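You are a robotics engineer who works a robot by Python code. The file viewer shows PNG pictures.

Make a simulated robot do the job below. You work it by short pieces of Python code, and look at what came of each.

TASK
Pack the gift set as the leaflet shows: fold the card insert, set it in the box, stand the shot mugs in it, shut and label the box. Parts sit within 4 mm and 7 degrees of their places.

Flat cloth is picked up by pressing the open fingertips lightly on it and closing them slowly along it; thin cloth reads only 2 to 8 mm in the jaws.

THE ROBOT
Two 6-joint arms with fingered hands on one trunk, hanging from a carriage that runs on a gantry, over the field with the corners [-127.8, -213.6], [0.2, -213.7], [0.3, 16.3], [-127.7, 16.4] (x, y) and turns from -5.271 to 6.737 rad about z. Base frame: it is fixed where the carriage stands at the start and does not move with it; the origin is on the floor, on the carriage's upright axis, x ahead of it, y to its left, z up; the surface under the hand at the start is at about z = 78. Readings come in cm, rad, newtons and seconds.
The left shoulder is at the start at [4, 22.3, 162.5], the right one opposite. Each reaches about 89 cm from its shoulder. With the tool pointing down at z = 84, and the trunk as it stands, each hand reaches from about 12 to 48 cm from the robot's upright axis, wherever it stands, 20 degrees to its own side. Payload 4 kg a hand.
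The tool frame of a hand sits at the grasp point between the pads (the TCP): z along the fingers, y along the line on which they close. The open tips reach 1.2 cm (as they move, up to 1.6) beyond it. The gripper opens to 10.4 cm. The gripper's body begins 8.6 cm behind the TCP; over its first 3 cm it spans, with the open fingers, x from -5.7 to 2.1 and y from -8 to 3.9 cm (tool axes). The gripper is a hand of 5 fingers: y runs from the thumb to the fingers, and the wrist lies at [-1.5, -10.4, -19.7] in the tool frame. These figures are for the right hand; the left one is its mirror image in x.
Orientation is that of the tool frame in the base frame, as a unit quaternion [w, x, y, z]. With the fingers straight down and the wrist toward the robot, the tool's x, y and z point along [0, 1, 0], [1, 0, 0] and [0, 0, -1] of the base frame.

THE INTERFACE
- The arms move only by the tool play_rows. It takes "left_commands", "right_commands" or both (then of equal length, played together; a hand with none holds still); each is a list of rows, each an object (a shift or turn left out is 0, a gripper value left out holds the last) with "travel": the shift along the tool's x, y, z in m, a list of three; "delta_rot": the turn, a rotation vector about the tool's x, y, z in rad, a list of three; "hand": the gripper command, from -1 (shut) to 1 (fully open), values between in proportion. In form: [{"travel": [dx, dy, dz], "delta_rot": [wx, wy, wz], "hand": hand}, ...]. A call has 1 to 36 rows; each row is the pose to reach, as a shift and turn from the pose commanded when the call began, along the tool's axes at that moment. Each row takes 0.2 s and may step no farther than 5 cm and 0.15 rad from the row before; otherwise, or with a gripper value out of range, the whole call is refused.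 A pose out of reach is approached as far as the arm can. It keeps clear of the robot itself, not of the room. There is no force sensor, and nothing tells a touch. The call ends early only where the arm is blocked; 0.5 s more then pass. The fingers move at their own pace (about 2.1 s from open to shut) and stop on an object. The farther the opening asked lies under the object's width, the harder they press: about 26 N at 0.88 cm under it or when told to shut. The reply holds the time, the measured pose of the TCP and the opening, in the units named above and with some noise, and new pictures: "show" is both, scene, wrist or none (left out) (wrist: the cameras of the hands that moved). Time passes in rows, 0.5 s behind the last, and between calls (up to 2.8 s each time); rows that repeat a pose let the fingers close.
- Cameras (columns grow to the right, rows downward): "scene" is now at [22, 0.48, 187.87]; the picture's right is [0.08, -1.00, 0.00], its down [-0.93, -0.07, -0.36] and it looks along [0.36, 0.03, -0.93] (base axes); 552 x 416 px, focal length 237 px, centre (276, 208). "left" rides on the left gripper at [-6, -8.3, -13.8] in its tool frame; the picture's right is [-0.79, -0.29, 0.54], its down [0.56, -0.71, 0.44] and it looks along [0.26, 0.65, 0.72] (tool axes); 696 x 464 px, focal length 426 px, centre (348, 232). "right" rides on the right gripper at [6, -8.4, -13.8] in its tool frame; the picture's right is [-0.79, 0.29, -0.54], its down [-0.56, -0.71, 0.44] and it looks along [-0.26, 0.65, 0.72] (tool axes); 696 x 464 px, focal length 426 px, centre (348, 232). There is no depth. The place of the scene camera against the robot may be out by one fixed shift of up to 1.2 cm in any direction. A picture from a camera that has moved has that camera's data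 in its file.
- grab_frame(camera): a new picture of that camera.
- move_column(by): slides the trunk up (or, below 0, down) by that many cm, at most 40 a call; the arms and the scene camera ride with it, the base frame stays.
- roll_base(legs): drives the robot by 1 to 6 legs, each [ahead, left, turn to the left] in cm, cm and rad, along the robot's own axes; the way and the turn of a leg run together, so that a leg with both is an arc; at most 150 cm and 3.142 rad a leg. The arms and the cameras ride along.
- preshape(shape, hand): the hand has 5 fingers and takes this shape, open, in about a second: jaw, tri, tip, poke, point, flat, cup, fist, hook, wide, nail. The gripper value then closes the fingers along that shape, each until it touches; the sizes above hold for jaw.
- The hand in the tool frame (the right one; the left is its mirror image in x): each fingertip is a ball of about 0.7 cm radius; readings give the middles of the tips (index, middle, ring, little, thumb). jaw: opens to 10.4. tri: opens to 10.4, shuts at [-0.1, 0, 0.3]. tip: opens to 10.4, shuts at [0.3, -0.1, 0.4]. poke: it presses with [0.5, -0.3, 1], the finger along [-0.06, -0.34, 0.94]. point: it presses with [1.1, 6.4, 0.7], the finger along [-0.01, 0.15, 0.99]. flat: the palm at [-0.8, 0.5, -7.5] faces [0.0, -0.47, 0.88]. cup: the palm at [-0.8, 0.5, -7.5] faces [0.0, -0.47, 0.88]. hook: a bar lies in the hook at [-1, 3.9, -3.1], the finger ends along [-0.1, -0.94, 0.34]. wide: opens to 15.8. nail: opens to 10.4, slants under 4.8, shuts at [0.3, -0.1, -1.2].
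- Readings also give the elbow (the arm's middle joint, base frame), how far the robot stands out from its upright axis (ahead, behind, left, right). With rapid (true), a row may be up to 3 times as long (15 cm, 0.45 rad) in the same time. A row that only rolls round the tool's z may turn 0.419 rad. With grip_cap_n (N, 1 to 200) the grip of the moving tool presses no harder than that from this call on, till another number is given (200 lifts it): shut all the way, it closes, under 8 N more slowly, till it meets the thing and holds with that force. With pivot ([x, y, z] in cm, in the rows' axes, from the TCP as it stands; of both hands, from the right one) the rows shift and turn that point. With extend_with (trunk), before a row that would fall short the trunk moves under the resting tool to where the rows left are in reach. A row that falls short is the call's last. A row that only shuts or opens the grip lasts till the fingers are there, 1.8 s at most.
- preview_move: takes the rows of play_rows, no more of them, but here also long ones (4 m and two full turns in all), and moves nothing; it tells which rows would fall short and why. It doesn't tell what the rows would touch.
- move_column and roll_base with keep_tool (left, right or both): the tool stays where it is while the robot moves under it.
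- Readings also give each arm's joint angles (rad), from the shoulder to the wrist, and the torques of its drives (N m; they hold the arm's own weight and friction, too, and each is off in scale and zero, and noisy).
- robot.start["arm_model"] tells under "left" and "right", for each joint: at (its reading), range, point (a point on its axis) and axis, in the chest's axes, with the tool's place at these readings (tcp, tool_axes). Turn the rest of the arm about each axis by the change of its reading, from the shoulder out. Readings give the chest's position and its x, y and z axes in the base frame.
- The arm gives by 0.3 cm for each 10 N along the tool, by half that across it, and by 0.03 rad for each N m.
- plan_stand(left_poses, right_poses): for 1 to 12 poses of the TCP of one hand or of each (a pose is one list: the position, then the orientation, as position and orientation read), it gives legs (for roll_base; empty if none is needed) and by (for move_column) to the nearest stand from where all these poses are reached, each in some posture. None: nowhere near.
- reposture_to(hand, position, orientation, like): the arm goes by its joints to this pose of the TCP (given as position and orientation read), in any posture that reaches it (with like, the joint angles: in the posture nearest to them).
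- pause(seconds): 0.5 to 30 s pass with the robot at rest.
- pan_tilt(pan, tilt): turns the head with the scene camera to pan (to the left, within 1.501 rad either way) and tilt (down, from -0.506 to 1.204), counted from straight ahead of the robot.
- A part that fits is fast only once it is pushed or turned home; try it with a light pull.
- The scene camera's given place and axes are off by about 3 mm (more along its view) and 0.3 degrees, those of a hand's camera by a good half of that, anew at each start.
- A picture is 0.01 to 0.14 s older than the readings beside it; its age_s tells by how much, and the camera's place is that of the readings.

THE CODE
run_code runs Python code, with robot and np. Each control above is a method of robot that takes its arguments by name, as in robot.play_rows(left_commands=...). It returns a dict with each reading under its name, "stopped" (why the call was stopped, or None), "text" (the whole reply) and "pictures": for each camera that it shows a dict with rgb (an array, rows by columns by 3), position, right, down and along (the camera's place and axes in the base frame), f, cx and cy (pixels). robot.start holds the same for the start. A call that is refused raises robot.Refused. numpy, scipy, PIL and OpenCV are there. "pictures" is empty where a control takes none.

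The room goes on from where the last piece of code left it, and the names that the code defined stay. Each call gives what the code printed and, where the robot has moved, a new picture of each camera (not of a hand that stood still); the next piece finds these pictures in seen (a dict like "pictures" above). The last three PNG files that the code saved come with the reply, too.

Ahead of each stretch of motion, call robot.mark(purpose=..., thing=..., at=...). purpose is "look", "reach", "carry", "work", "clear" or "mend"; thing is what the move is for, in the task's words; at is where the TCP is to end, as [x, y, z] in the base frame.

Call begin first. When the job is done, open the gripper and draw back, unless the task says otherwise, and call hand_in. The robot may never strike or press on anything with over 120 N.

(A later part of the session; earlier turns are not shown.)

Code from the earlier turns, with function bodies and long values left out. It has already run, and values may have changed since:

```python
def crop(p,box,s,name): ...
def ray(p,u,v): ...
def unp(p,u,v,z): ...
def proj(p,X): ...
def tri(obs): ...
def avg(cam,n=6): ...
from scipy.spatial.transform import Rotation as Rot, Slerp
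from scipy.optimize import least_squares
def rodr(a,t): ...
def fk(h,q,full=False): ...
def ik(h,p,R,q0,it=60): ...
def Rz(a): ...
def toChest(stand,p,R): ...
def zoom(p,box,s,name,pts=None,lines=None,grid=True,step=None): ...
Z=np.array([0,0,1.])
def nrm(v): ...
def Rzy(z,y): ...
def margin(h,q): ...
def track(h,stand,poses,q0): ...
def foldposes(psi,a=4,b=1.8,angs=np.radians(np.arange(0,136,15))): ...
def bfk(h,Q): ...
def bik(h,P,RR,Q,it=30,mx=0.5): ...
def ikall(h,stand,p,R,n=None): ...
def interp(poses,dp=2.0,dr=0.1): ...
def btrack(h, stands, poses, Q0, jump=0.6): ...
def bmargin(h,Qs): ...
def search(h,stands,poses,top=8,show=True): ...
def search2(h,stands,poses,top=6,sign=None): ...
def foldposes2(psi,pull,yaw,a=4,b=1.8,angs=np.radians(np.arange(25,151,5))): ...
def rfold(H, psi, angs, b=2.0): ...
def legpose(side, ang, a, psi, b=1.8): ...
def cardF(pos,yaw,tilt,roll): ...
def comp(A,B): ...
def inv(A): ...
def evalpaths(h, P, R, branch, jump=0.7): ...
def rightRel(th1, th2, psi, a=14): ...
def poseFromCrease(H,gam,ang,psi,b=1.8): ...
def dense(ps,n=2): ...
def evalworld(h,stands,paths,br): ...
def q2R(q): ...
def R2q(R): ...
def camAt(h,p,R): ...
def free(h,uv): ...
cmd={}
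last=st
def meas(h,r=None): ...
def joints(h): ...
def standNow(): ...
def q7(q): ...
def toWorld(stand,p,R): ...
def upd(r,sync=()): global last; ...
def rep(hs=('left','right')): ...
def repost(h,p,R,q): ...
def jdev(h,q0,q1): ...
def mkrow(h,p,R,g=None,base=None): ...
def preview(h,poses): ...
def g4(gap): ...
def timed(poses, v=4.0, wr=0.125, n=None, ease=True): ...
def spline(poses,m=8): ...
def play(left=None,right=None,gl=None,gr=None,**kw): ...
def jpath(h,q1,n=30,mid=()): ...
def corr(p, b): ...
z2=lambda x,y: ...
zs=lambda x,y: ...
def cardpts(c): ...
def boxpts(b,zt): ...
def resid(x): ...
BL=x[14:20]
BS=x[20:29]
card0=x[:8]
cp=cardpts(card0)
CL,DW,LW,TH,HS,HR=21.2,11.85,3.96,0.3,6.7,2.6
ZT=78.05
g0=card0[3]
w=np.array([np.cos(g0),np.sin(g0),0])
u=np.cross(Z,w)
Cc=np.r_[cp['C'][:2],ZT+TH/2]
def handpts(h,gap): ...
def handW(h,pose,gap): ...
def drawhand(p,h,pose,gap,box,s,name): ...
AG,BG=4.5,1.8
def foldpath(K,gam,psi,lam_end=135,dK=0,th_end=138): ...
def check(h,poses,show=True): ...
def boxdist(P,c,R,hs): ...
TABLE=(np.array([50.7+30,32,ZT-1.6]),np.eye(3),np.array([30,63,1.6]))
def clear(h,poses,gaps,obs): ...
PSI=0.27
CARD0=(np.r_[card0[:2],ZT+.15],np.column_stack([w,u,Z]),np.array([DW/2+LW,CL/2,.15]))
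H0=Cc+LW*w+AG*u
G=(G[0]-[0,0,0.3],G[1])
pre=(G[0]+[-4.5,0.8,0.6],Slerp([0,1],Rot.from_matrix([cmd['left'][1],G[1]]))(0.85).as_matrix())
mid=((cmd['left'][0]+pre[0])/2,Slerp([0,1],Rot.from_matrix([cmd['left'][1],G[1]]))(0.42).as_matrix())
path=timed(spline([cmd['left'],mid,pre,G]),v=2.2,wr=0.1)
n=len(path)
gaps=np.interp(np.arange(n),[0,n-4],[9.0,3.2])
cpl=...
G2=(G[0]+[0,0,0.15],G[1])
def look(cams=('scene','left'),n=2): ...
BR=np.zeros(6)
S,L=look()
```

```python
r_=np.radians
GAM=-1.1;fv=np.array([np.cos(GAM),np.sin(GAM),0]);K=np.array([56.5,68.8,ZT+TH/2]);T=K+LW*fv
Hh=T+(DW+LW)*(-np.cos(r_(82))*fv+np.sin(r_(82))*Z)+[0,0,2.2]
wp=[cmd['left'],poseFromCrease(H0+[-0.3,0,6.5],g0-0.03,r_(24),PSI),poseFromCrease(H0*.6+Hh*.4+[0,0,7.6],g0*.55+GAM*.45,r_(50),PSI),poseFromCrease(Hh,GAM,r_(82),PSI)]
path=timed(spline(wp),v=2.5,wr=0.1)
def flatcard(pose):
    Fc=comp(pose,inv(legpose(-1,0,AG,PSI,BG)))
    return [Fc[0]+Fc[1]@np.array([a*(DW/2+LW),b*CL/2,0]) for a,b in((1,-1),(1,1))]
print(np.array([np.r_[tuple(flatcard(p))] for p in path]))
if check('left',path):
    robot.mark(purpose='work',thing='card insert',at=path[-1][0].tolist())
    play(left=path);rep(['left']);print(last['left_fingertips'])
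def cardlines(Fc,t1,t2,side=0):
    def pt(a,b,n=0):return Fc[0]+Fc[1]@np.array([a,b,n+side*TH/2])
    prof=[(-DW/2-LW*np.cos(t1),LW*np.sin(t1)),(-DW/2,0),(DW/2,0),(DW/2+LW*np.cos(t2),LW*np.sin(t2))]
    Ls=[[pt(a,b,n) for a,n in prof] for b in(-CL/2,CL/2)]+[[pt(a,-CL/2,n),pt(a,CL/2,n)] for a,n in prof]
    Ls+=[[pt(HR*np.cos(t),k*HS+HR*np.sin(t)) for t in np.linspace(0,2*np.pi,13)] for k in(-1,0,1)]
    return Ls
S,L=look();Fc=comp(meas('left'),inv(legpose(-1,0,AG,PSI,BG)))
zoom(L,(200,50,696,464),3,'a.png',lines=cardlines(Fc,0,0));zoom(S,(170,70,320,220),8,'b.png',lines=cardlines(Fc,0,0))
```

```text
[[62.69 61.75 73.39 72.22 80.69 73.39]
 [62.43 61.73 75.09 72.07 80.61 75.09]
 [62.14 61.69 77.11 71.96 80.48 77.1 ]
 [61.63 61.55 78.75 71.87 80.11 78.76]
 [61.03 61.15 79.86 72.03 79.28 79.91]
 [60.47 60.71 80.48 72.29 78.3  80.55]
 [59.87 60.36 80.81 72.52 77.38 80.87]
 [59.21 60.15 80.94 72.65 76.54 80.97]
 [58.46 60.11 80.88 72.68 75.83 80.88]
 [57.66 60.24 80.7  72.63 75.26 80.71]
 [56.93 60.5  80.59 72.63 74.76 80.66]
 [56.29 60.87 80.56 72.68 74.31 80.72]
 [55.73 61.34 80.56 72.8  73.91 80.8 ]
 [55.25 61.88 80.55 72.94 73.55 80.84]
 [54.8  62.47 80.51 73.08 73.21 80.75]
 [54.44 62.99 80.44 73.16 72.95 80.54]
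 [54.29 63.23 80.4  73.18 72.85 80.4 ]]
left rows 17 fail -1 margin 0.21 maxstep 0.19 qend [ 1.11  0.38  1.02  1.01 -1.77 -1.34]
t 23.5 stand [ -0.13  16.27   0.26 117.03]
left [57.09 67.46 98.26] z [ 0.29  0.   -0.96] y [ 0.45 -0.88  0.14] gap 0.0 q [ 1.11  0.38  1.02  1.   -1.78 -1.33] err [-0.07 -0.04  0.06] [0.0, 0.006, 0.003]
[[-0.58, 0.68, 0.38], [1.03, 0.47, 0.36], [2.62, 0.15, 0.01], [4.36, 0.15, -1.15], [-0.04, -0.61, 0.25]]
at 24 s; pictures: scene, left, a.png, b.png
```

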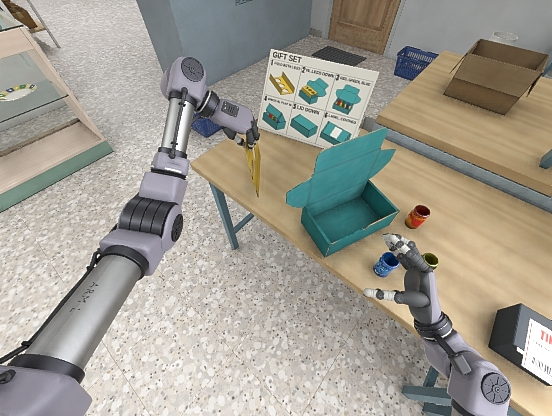

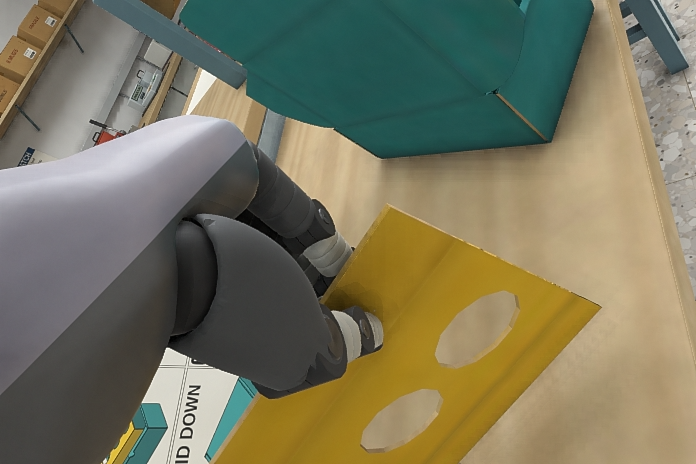

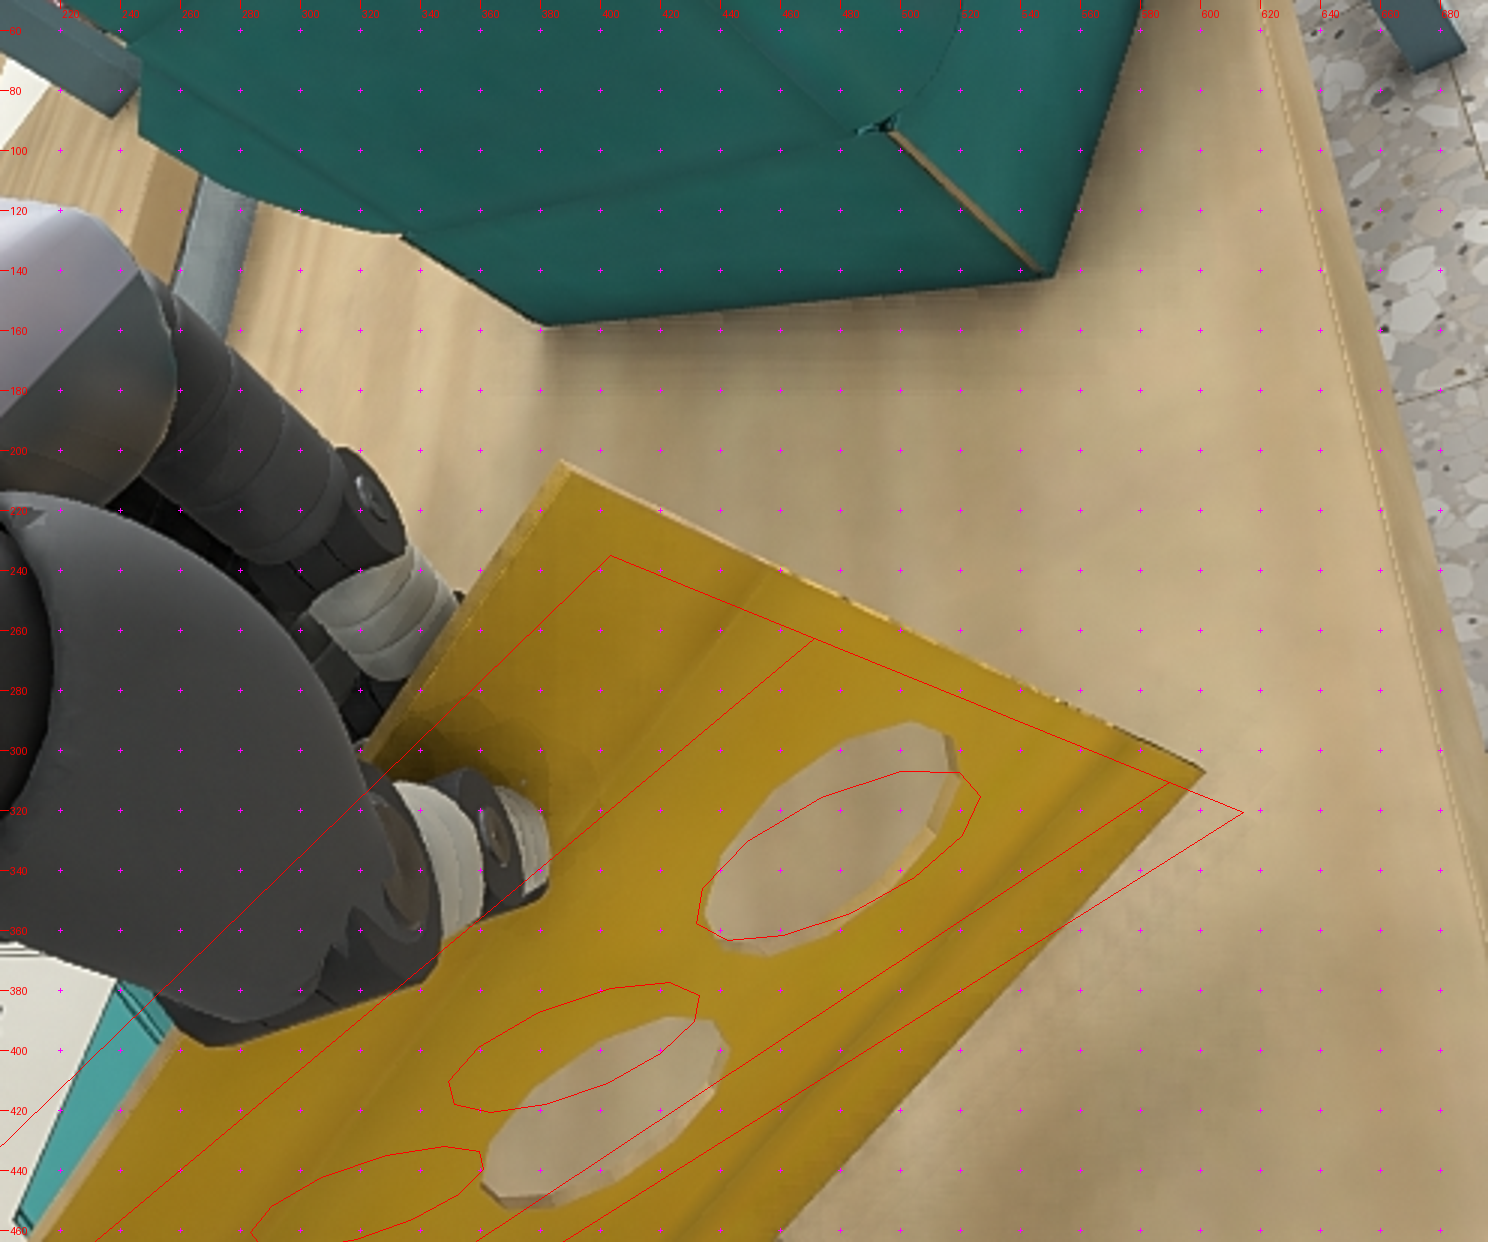

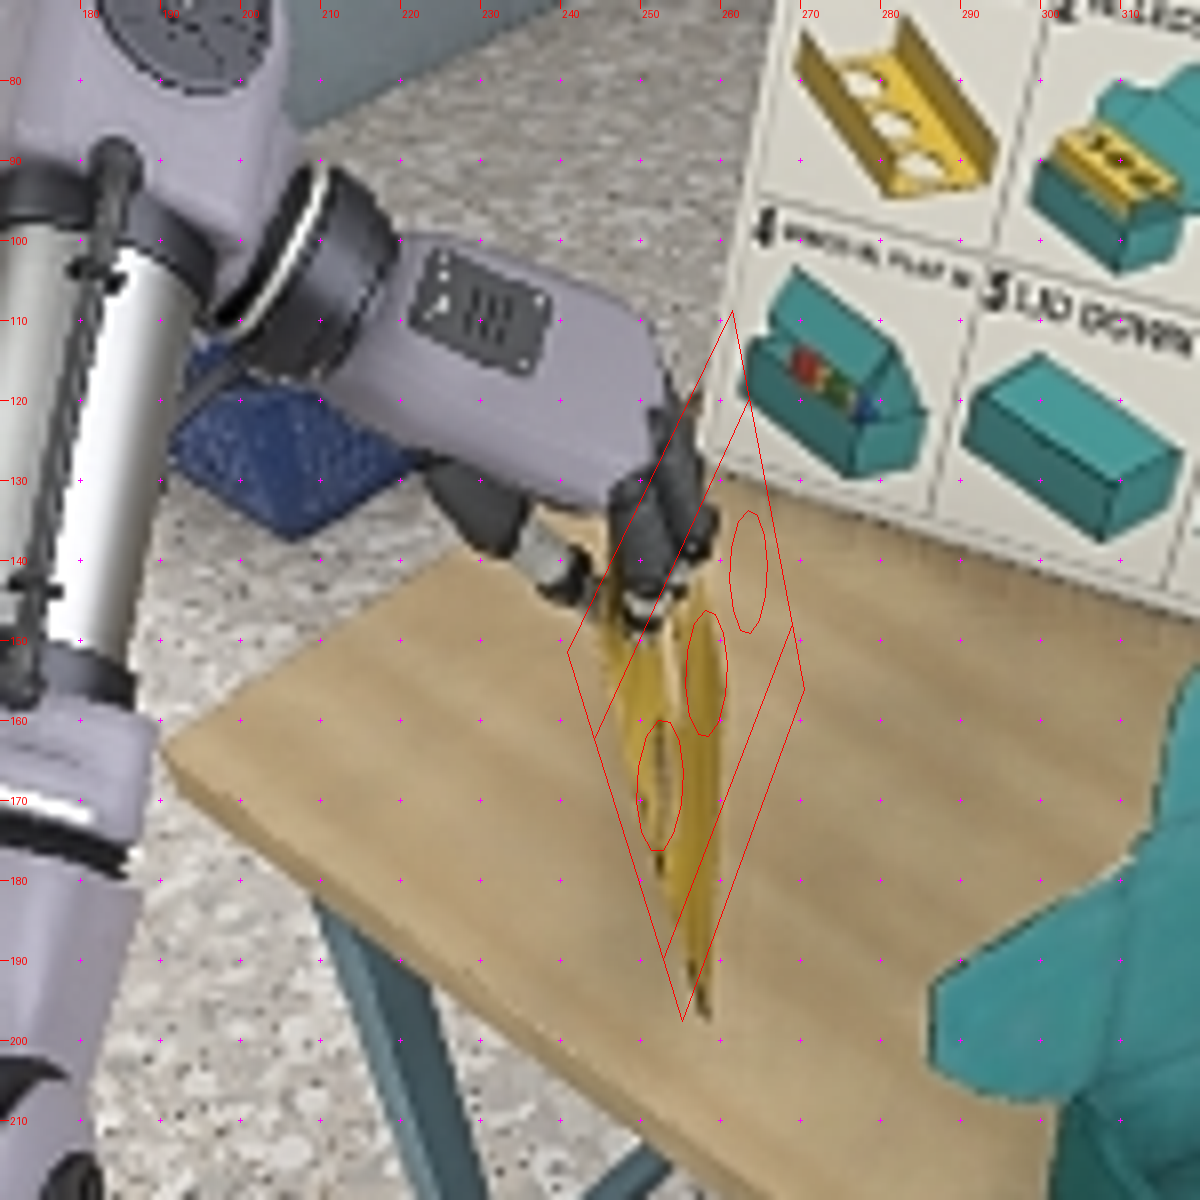

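```python
def cardP(Fc,t1,t2,name):
    # name: (profile index 0..3, end -1/0/1, side -1 outer / +1 inner) or ('h',k,side)
    if name[0]=='h': return Fc[0]+Fc[1]@np.array([0,name[1]*HS,name[2]*TH/2])
    i,e,sd=name
    prof=[(-DW/2-LW*np.cos(t1),LW*np.sin(t1)),(-DW/2,0),(DW/2,0),(DW/2+LW*np.cos(t2),LW*np.sin(t2))]
    nn=[(np.sin(t1),np.cos(t1)),(np.sin(t1/2),np.cos(t1/2)),(-np.sin(t2/2),np.cos(t2/2)),(-np.sin(t2),np.cos(t2))][i]
    return Fc[0]+Fc[1]@np.array([prof[i][0]+sd*TH/2*nn[0],e*CL/2,prof[i][1]+sd*TH/2*nn[1]])
def lnd(p,A,B,uv):
    n=nrm(np.cross(A-p['position'],B-p['position']));d=ray(p,*uv);return (n@d)/(d@p['along'])*p['f']
def fitcard(obs,F0,t1,t2,pri=(3,.5,.5,.5),hand=None):
    def un(x):return (F0[0]+x[:3],Rot.from_rotvec(x[3:6]).as_matrix()@F0[1]),x[6],x[7]
    def res(x):
        Fc,a,b=un(x);r=[]
        for o in obs:
            p=o[0];sg=0.6 if p['f']<300 else 1.2
            if o[1]=='ring':
                d=ray(p,*o[3]);c=cardP(Fc,a,b,o[2]);n=Fc[1][:,2];t=((c-p['position'])@n)/(d@n);r.append((np.linalg.norm(p['position']+t*d-c)-HR)/0.1)
            elif len(o)==3:r+=list((proj(p,cardP(Fc,a,b,o[1]))-o[2])/sg)
            else:r.append(lnd(p,cardP(Fc,a,b,o[1]),cardP(Fc,a,b,o[2]),o[3])/sg)
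        if hand is not None:
            Lf=comp(Fc,legpose(-1,a,AG,0,BG));r.append(((hand[0]+hand[1]@[0,0,.3]-Lf[0])@Lf[1][:,1])/0.1)
        return np.r_[r,x[:3]/pri[0],x[3:6]/pri[1],(a-t1)/pri[2],(b-t2)/pri[3]]
    s=least_squares(res,np.r_[np.zeros(6),t1,t2],loss='soft_l1');Fc,a,b=un(s.x)
    print('res',np.round(s.fun[:-8],1),'angles',np.degrees([a,b]),'+-',np.degrees(np.sqrt(np.diag(np.linalg.inv(s.jac.T@s.jac)))[6:]));return Fc,a,b
obs=[(L,(0,-1,-1),(388.3,207)),(L,(0,-1,1),(387,203)),(L,(1,-1,-1),(456,240.5)),(L,(3,-1,-1),(601.5,307.5)),(L,(3,-1,-1),(3,1,-1),(459,463)),(L,(0,-1,-1),(0,1,-1),(214.5,463)),
 (L,(1,-1,-1),(2,-1,-1),(540,279.5)),(L,(2,-1,-1),(2,1,-1),(500,377)),(S,(3,-1,0),(258,197.5))]
obs+=[(L,'ring',('h',-1,-1),uv) for uv in((504,290),(517.5,295),(519.5,308),(483,296),(457,314),(440,336),(434.5,355),(441,366),(457,368.5),(496,351))]
obs+=[(L,'ring',('h',0,-1),uv) for uv in((423,388.5),(438,390),(443,399),(400,396.5),(376,413),(360,444),(368,452),(385,452.5),(425,430))]
Fc,t1,t2=fitcard(obs,Fc,0,0,hand=meas('left'))
def ingrip(Fc,t1):
    Lf=comp(Fc,legpose(-1,t1,0,0,0));H=comp(inv(Lf),meas('left'));print('tcp in leg frame (along, normal, from edge)',H[0],'rotvec deg',np.degrees(Rot.from_matrix(H[1]).as_rotvec()));return H
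GR=ingrip(Fc,t1)
print('tips',cardP(Fc,t1,t2,(3,-1,0)),cardP(Fc,t1,t2,(3,1,0)),'deck dir',Fc[1][:,0],'u',Fc[1][:,1])
zoom(L,(200,150,696,464),3,'a.png',lines=cardlines(Fc,t1,t2,-1),grid=False);zoom(S,(190,90,310,210),8,'b.png',lines=cardlines(Fc,t1,t2),grid=False)
Lhang=L
```

```text
res [ 1.4  0.3 -1.2  0.1  0.4 -1.8  0.7 -0.1 -0.2 -0.2  1.1  3.1  0.9  0.3  0.9  1.  -0.   0.3  0.  -0.3 -0.1 -0.3 -0.   3.3  0.5  0.7  0.3  0.4  0.8  0.  -0.4
  0.3  0.3 -2.1] angles [-1.28  1.37] +- [1.63 1.83]
tcp in leg frame (along, normal, from edge) [ 4.73 -0.22  1.96] rotvec deg [-1.61 14.88 13.68]
tips [54.69 62.22 80.76] [70.73 76.07 80.15] deck dir [ 0.05 -0.11 -0.99] u [ 0.76  0.65 -0.03]
at 24 s; pictures: a.png, b.png
```

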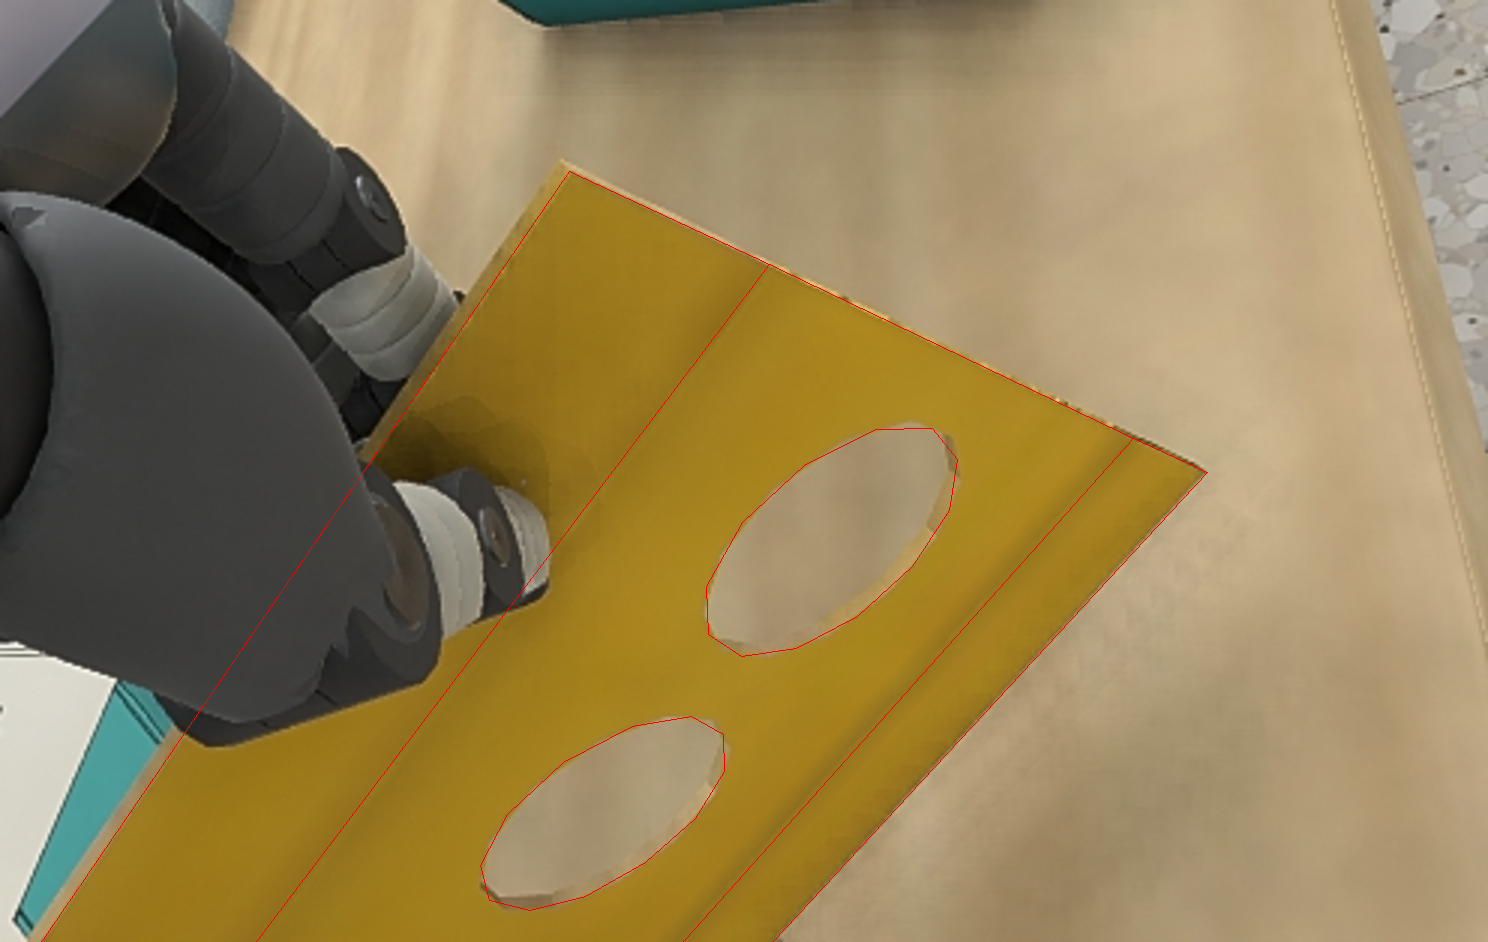

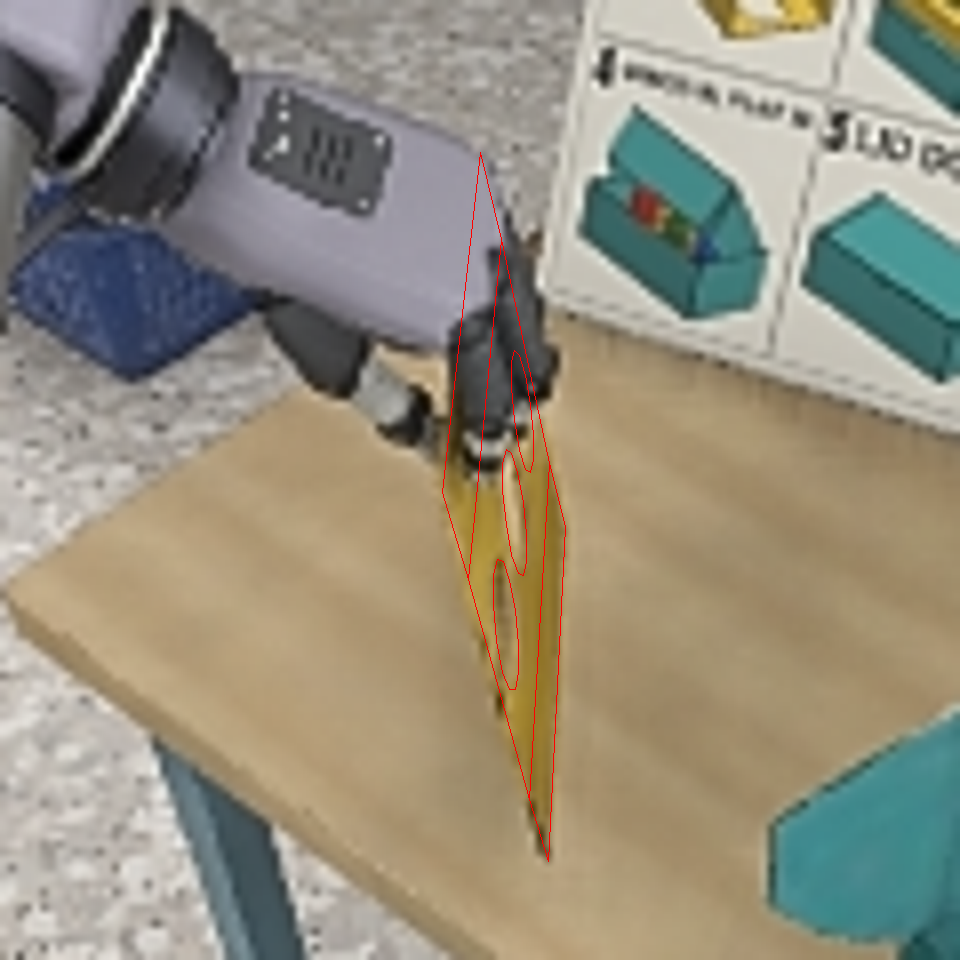

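```python
A0=4.73
def hfc(H,gam,ang,gr=None):
    f=np.array([np.cos(gam),np.sin(gam),0]);uu=np.cross(Z,f);R=rodr(uu,r_(ang))@Rzy(f,Z)
    return comp((H-A0*uu-LW*R[:,2],R),gr or GR)
GR=(GR[0]*[1,0.5,1],GR[1])
GAM=-0.92;fv=np.array([np.cos(GAM),np.sin(GAM),0]);T=np.array([57.6,66.0,ZT]);K=T-LW*fv+[0,0,TH/2]
B1=[(-1.1,16.3,86),(-1.3,15.8,88),(-2.0,15.3,93),(-2.2,14.5,98),(-1.8,13.1,102),(-1.1,11.85,105)]
pB=[hfc(T+a*fv+b*Z,GAM,c) for a,b,c in B1]
cr=lambda l,k=0,dz=0:K+k*fv+DW*(-np.cos(r_(l))*fv+np.sin(r_(l))*Z)+dz*Z
rest=[hfc(cr(l),GAM,hh) for l,hh in((120,120),(140,138),(110,110),(80,95),(50,95),(20,110),(0,140))]
path=timed([cmd['left'],pB[0]],v=1.0,wr=0.06,ease=False)+timed(pB[:3],v=0.35,wr=0.035,ease=False)+timed(pB[2:],v=0.7,wr=0.05,ease=False)
check('left',path+timed([pB[-1]]+rest))
if check('left',path):
    robot.mark(purpose='work',thing='card insert',at=path[-1][0].tolist())
    play(left=path);rep(['left']);print(last['left_fingertips'])
def predcard(t1,gr=None): return comp(comp(meas('left'),inv(gr or GR)),inv(legpose(-1,t1,0,0,0)))
S,L=look();Fc=predcard(0)
zoom(L,(200,50,696,464),3,'a.png',lines=cardlines(Fc,0,r_(100),-1));zoom(S,(190,100,320,230),8,'b.png',lines=cardlines(Fc,0,r_(100)))
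```

```text
left rows 34 fail 16 margin 0.00 maxstep 2.50 qend [ 1.23  0.35  0.32 -2.86  1.66 -3.  ]
left rows 13 fail -1 margin 0.15 maxstep 0.06 qend [ 1.13  0.19  0.87  0.49 -1.81 -1.51]
OFF left [ 0.47 -0.28  2.3 ]
time: 26.5
left_position: [57.65, 66.27, 94.16]
left_orientation: [-0.146, 0.969, 0.184, 0.081]
left_finger_gap: 0.08
left_shape: jaw
left_fingertips: [[-0.56, 0.3, 0.34], [1.02, 0.06, -0.15], [2.58, -0.2, -0.24], [4.36, 0.15, -1.15], [-0.18, -0.76, 0.36]]
left_joint angles: [1.147, 0.183, 0.0, 0.909, 0.49, -1.841, -1.496]
left_joint torques: [-1.77, 1.93, 0.35, -4.84, -1.05, 0.59, -0.25]
left_elbow: [27.38, 52.95, 105.73]
right_position: [48.32, 21.69, 98.8]
right_orientation: [-0.483, 0.246, 0.597, 0.591]
right_finger_gap: 10.36
right_shape: jaw
right_fingertips: [[1.07, 5.8, 0.25], [-0.95, 6.03, 0.47], [-3.17, 5.93, -0.05], [-5.53, 5.45, -1.77], [0.0, -5.85, 0.19]]
right_joint angles: [0.
t 26.5 stand [  0.    16.33   0.26 117.07]
left [57.65 66.27 94.16] z [ 0.1   0.31 -0.94] y [ 0.38 -0.89 -0.25] gap 0.08 q [ 1.15  0.18  0.91  0.49 -1.84 -1.5 ] err [0. 0. 0.] [0.0, 0.0, 0.0]
[[-0.56, 0.3, 0.34], [1.02, 0.06, -0.15], [2.58, -0.2, -0.24], [4.36, 0.15, -1.15], [-0.18, -0.76, 0.36]]
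at 27 s; pictures: scene, left, a.png, b.png
```

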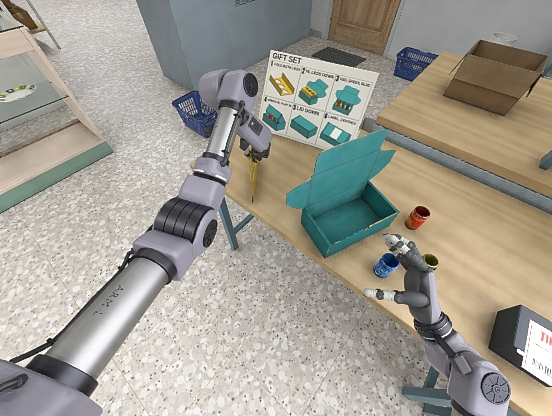

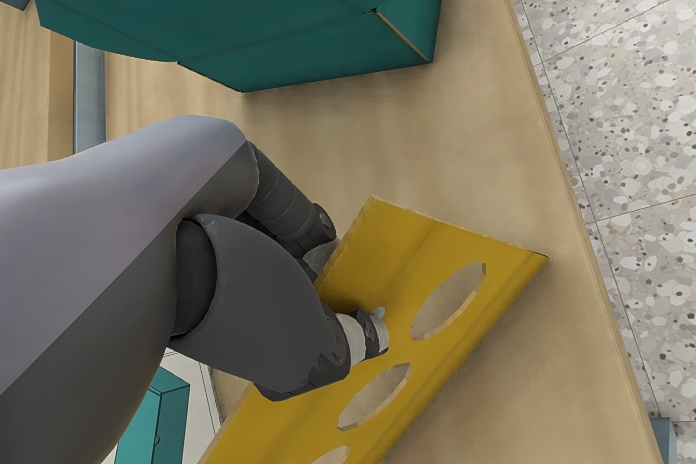

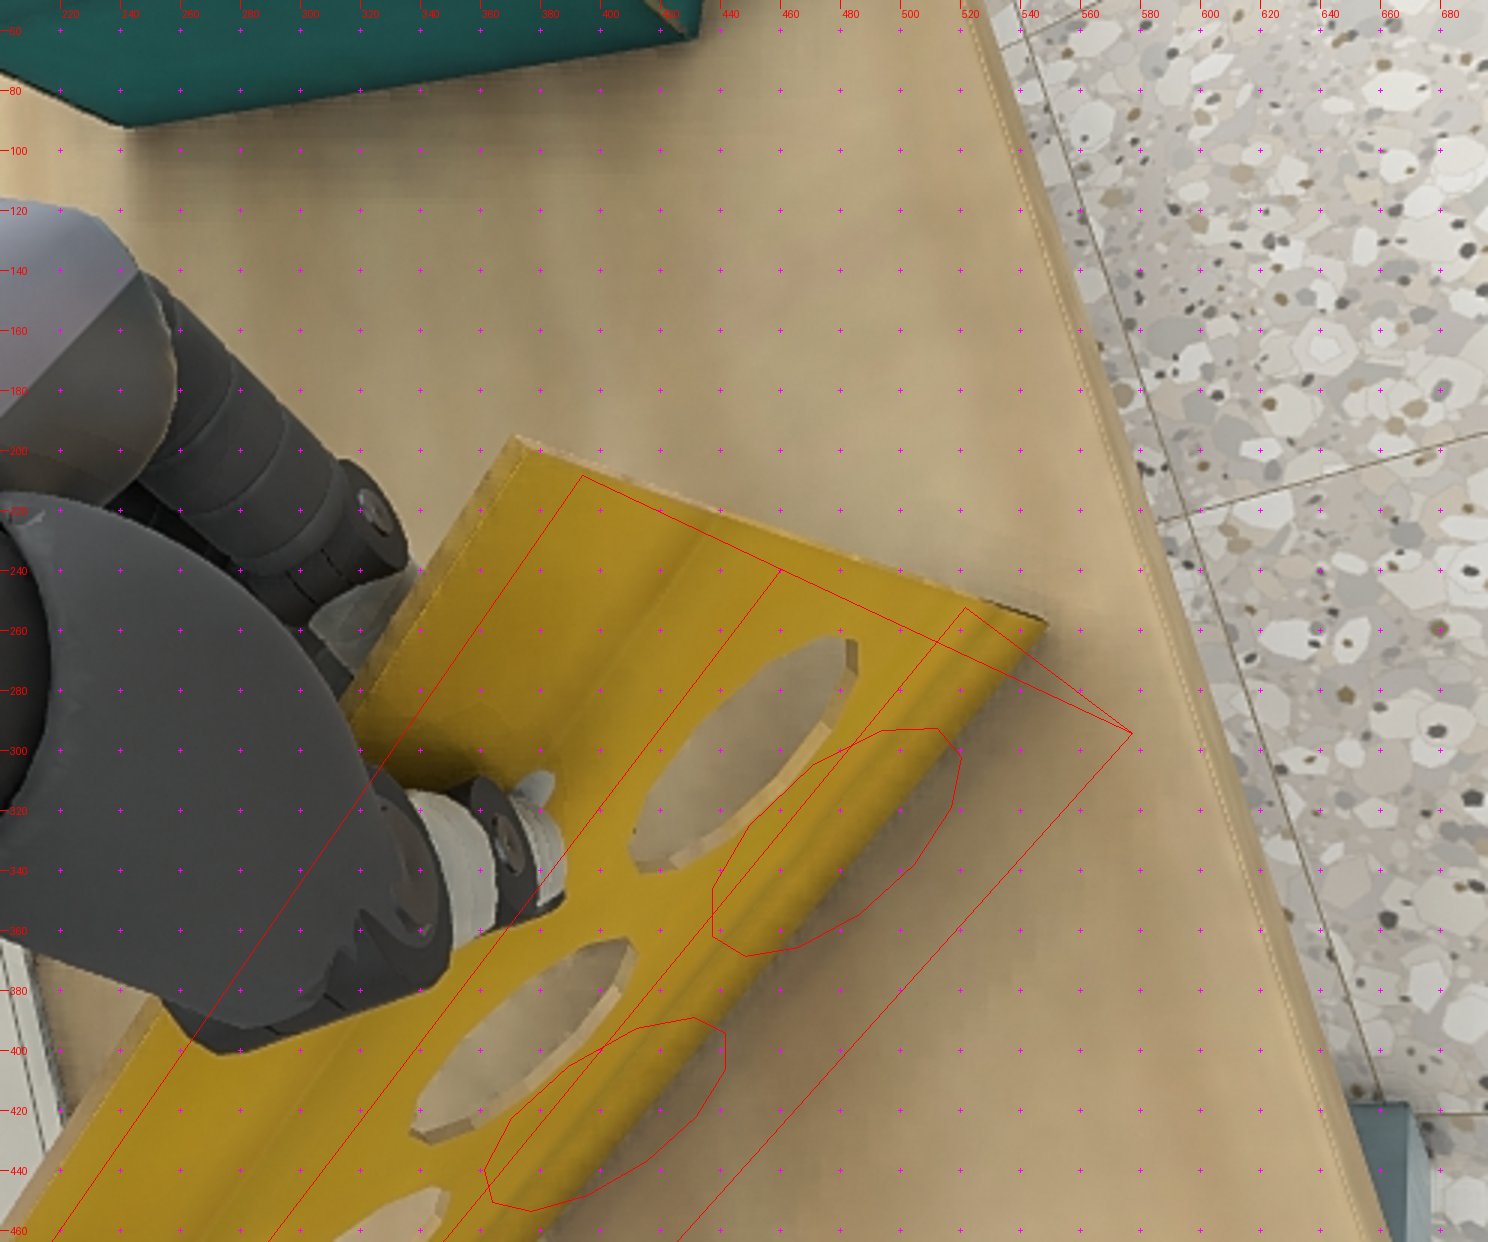

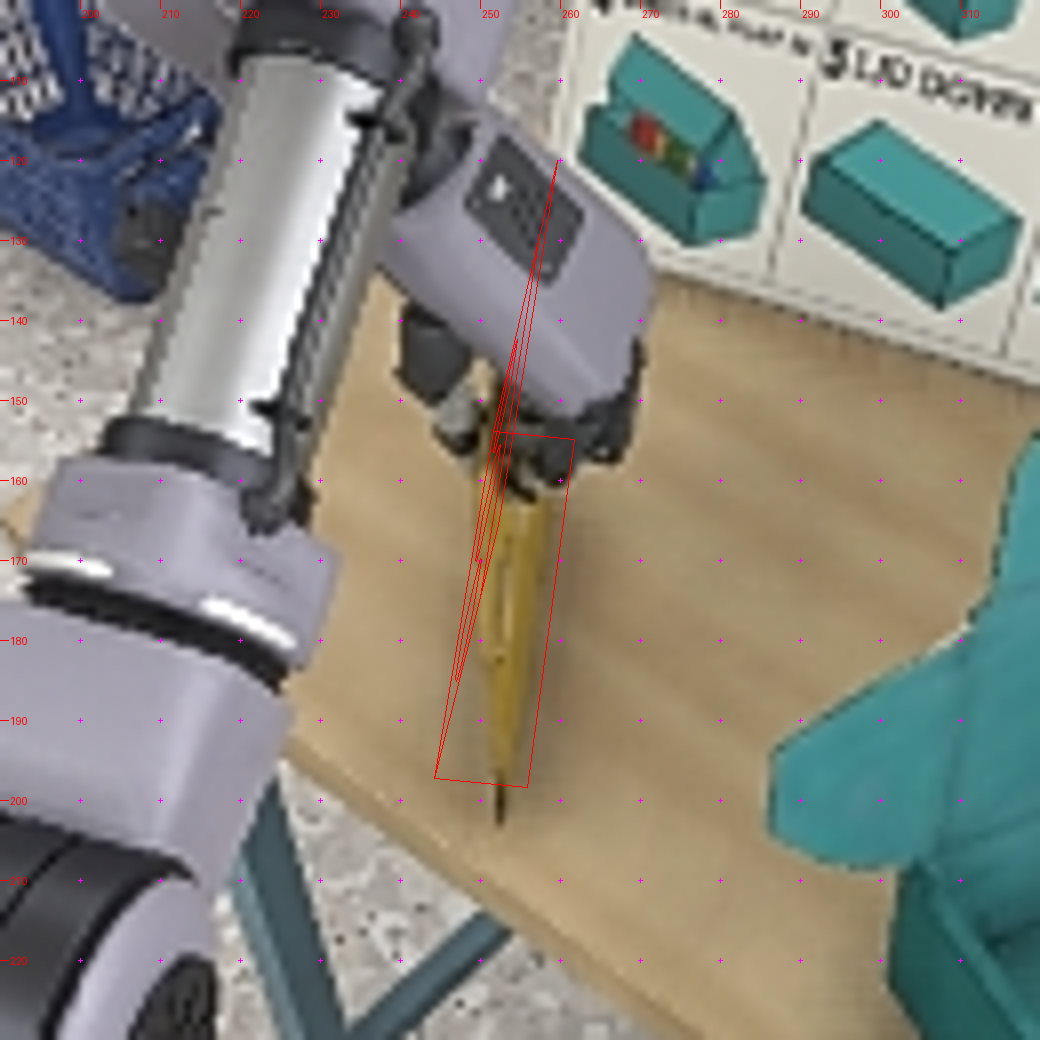

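```python
Lpress,Spress,Mpress=L,S,meas('left')
cmd['left']=pB[-1]
Rn=hfc(T,GAM,92)[1]
tgt=(Mpress[0]+[0,0,0.25]-0.2*fv,Rn)
robot.mark(purpose='mend',thing='card insert',at=tgt[0].tolist())
play(left=timed([cmd['left'],tgt],n=4));rep(['left']);print(last['left_fingertips'],last['left_joint torques'])
S,L=look();Fc=predcard(0)
zoom(L,(200,150,696,464),3,'a.png');zoom(S,(190,100,320,230),8,'b.png')
```

```text
t 28.3 stand [ -0.12  16.21   0.26 117.  ]
left [57.64 66.28 94.41] z [ 0.22  0.14 -0.97] y [ 0.4  -0.91 -0.04] gap 0.0 q [ 1.11  0.28  0.96  0.78 -1.8  -1.45] err [ 0.11 -0.15  0.  ] [0.005, -0.002, 0.002]
[[-0.59, 0.49, 0.44], [0.97, 0.19, 0.01], [2.61, -0.08, -0.13], [4.36, 0.15, -1.15], [-0.24, -0.66, 0.21]] [19.24, 2.7, 0.32, 6.65, -0.17, 0.3, 0.01]
at 28 s; pictures: scene, left, a.png, b.png
```

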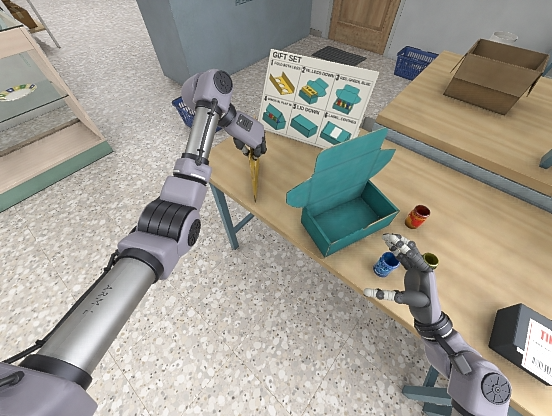

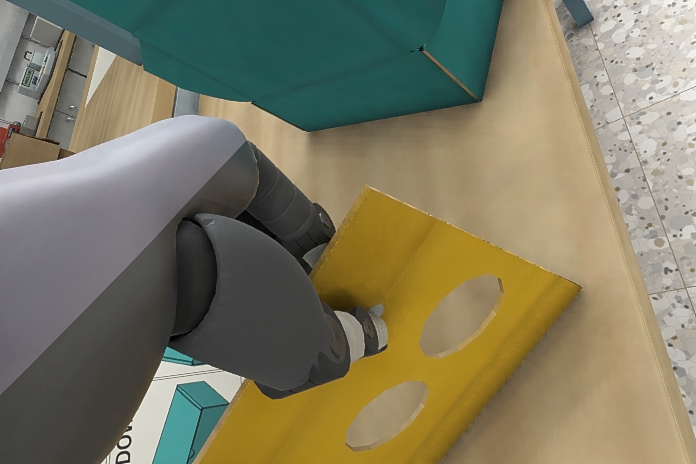

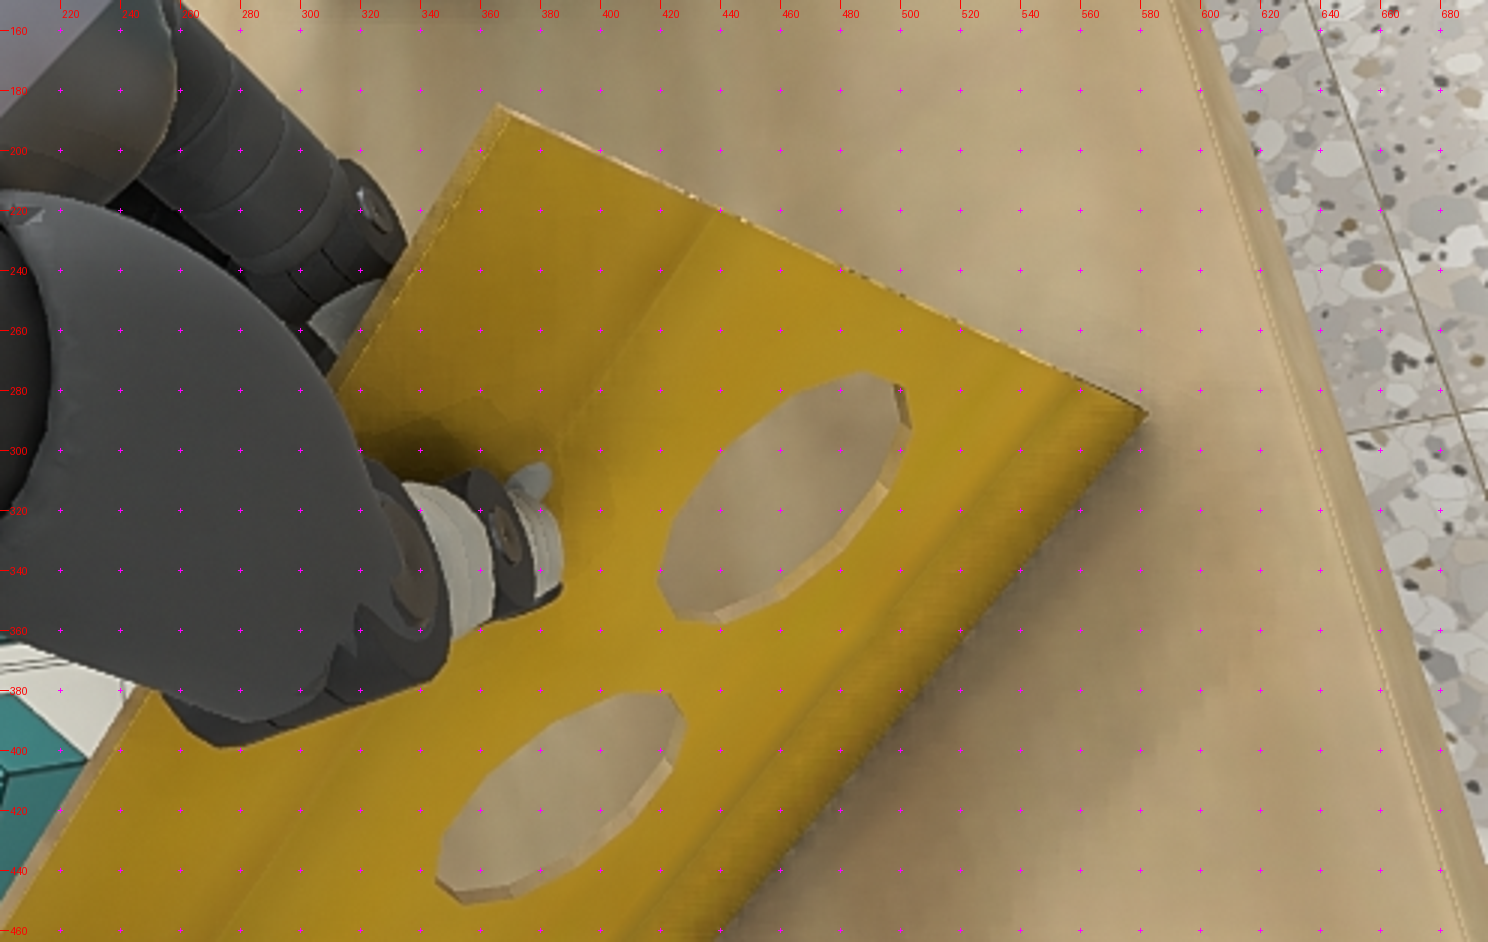

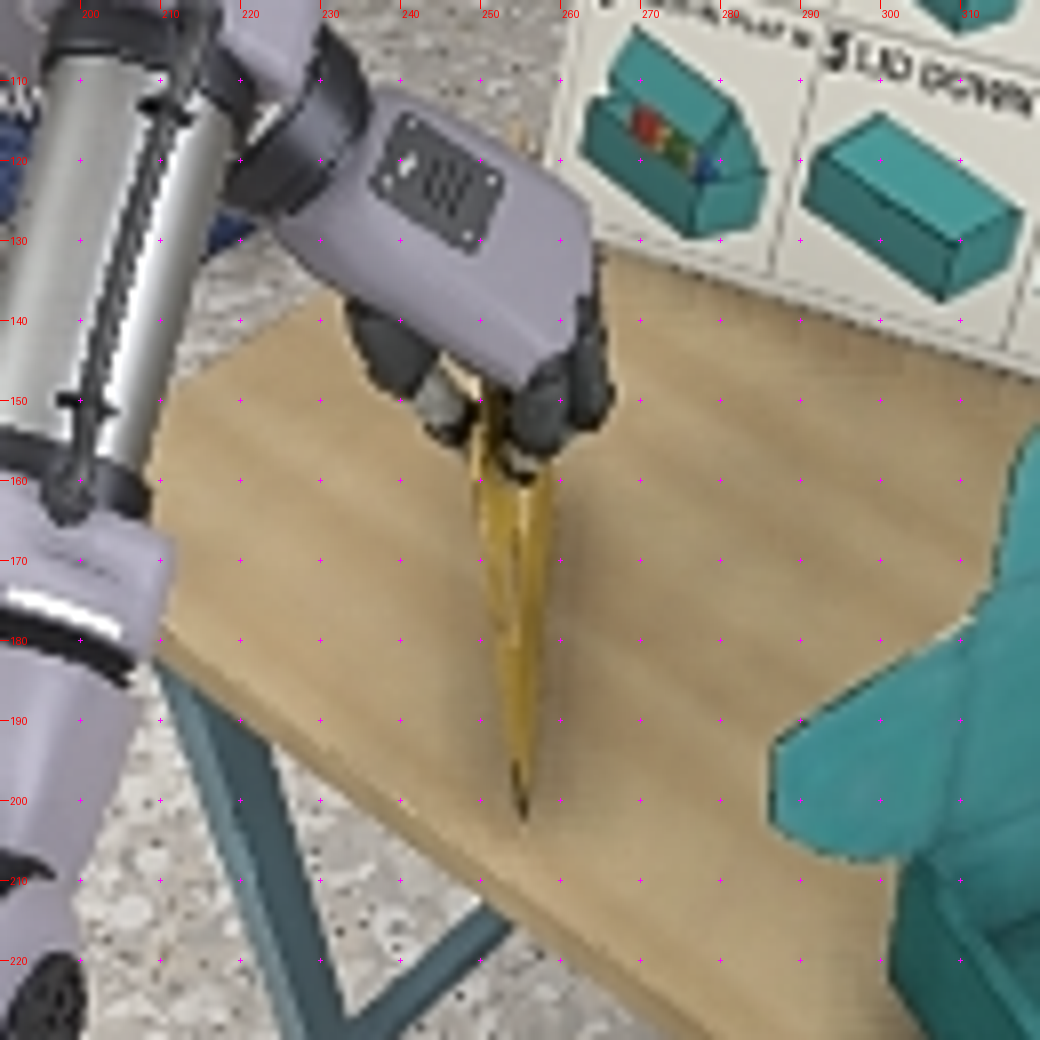

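```python
za=lambda x,y,b=(200,150),s=3:(b[0]+x/s,b[1]+y/s)
obs=[(L,(0,-1,-1),za(506,113)),(L,(0,-1,1),za(498,102)),(L,(1,-1,-1),za(716,210)),(L,(3,-1,-1),za(1145,414)),(L,(3,-1,-1),(3,1,-1),za(708,936)),(L,(0,-1,-1),(0,1,-1),za(4,936)),
 (L,(1,-1,-1),(2,-1,-1),za(960,323)),(L,(2,-1,-1),(2,1,-1),za(900,565)),(L,(2,-1,-1),za(1078,378)),(S,(3,-1,0),(255.3,202.5))]
obs+=[(L,'ring',('h',-1,-1),za(*uv)) for uv in((863,370),(903,386),(912,428),(889,490),(843,551),(783,598),(722,626),(675,621),(657,580),(675,515),(722,447),(790,392))]
obs+=[(L,'ring',('h',0,-1),za(*uv)) for uv in((672,692),(686,720),(672,770),(630,826),(573,873),(513,898),(463,906),(436,880),(444,828),(487,765),(620,692))]
Fc,t1,t2=fitcard(obs,predcard(0),0,0,hand=meas('left'));G1=ingrip(Fc,t1)
print('tips',cardP(Fc,t1,t2,(3,-1,0)),cardP(Fc,t1,t2,(3,1,0)),'deck dir',Fc[1][:,0],'u',Fc[1][:,1])
zb=lambda x,y:za(x,y,(200,50))
Lp=Lpress
obs=[(Lp,(0,-1,-1),zb(524,447)),(Lp,(0,-1,1),zb(514,433)),(Lp,(1,-1,-1),zb(716,515)),(Lp,(3,-1,-1),zb(1047,624)),(Lp,(3,-1,-1),(3,1,-1),zb(545,1236)),(Lp,(0,-1,-1),(0,1,-1),zb(10,1236)),
 (Lp,(1,-1,-1),(2,-1,-1),zb(900,572)),(Lp,(2,-1,-1),zb(990,602)),(Spress,(3,-1,0),(252.5,203))]
obs+=[(Lp,'ring',('h',-1,-1),zb(*uv)) for uv in((822,635),(857,641),(857,674),(832,728),(790,788),(735,838),(683,869),(640,873),(628,843),(650,787),(697,717),(760,665))]
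obs+=[(Lp,'ring',('h',0,-1),zb(*uv)) for uv in((628,937),(638,950),(622,990),(582,1044),(530,1095),(476,1132),(430,1146),(409,1132),(422,1088),(463,1030),(580,947))]
Fp,a1,a2=fitcard(obs,Fc,0,0,hand=Mpress)
print(np.degrees(Rot.from_matrix(comp(inv(comp(Fp,legpose(-1,a1,0,0,0))),Mpress)[1]).as_rotvec()))
print('tips',cardP(Fp,a1,a2,(3,-1,0)),cardP(Fp,a1,a2,(3,1,0)),'deck dir',Fp[1][:,0],'u',Fp[1][:,1])
zoom(L,(200,150,696,464),3,'a.png',lines=cardlines(Fc,t1,t2,-1),grid=False);zoom(Lp,(200,150,696,464),3,'b.png',lines=cardlines(Fp,a1,a2,-1),grid=False)
```

```text
res [ 1.8  0.4 -0.5 -0.2 -0.5 -1.3  0.1 -1.2  1.4 -0.7  0.   6.4  0.5  0.5  1.1  0.4  0.6  0.7  0.6  0.4  0.5  0.   0.6  0.5 -0.2 -0.2  0.6  0.9  1.   0.2 -0.1
  0.6  1.2 -0.3  0.3 -0.1  0.7  2.4  0.6  0. ] angles [-4.24  2.81] +- [1.27 1.43]
tcp in leg frame (along, normal, from edge) [5.13 0.01 3.55] rotvec deg [ 4.34 14.27 16.82]
tips [53.83 62.86 78.19] [70.12 76.43 78.21] deck dir [-0.  0. -1.] u [0.77 0.64 0.  ]
res [ 0.8 -0.1 -1.7 -0.7 -0.1 -1.1  0.9 -0.1 -0.3  0.9 -0.5  3.1  1.8  1.3  0.8  0.4  0.8  0.2 -0.1  1.8  1.3  0.5 -0.4 -0.7 -0.5  1.7  0.7  0.7  0.6 -1.  -0.9
  0.6  0.9 -0.2 -0.5 -0.   2.   0.5 -0.5] angles [-0.01  1.43] +- [1.08 1.29]
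[10.84 14.42 15.53]
tips [53.38 63.63 78.08] [70.21 76.51 78.13] deck dir [-0.02  0.03 -1.  ] u [0.79 0.61 0.  ]
at 28 s; pictures: a.png, b.png
```

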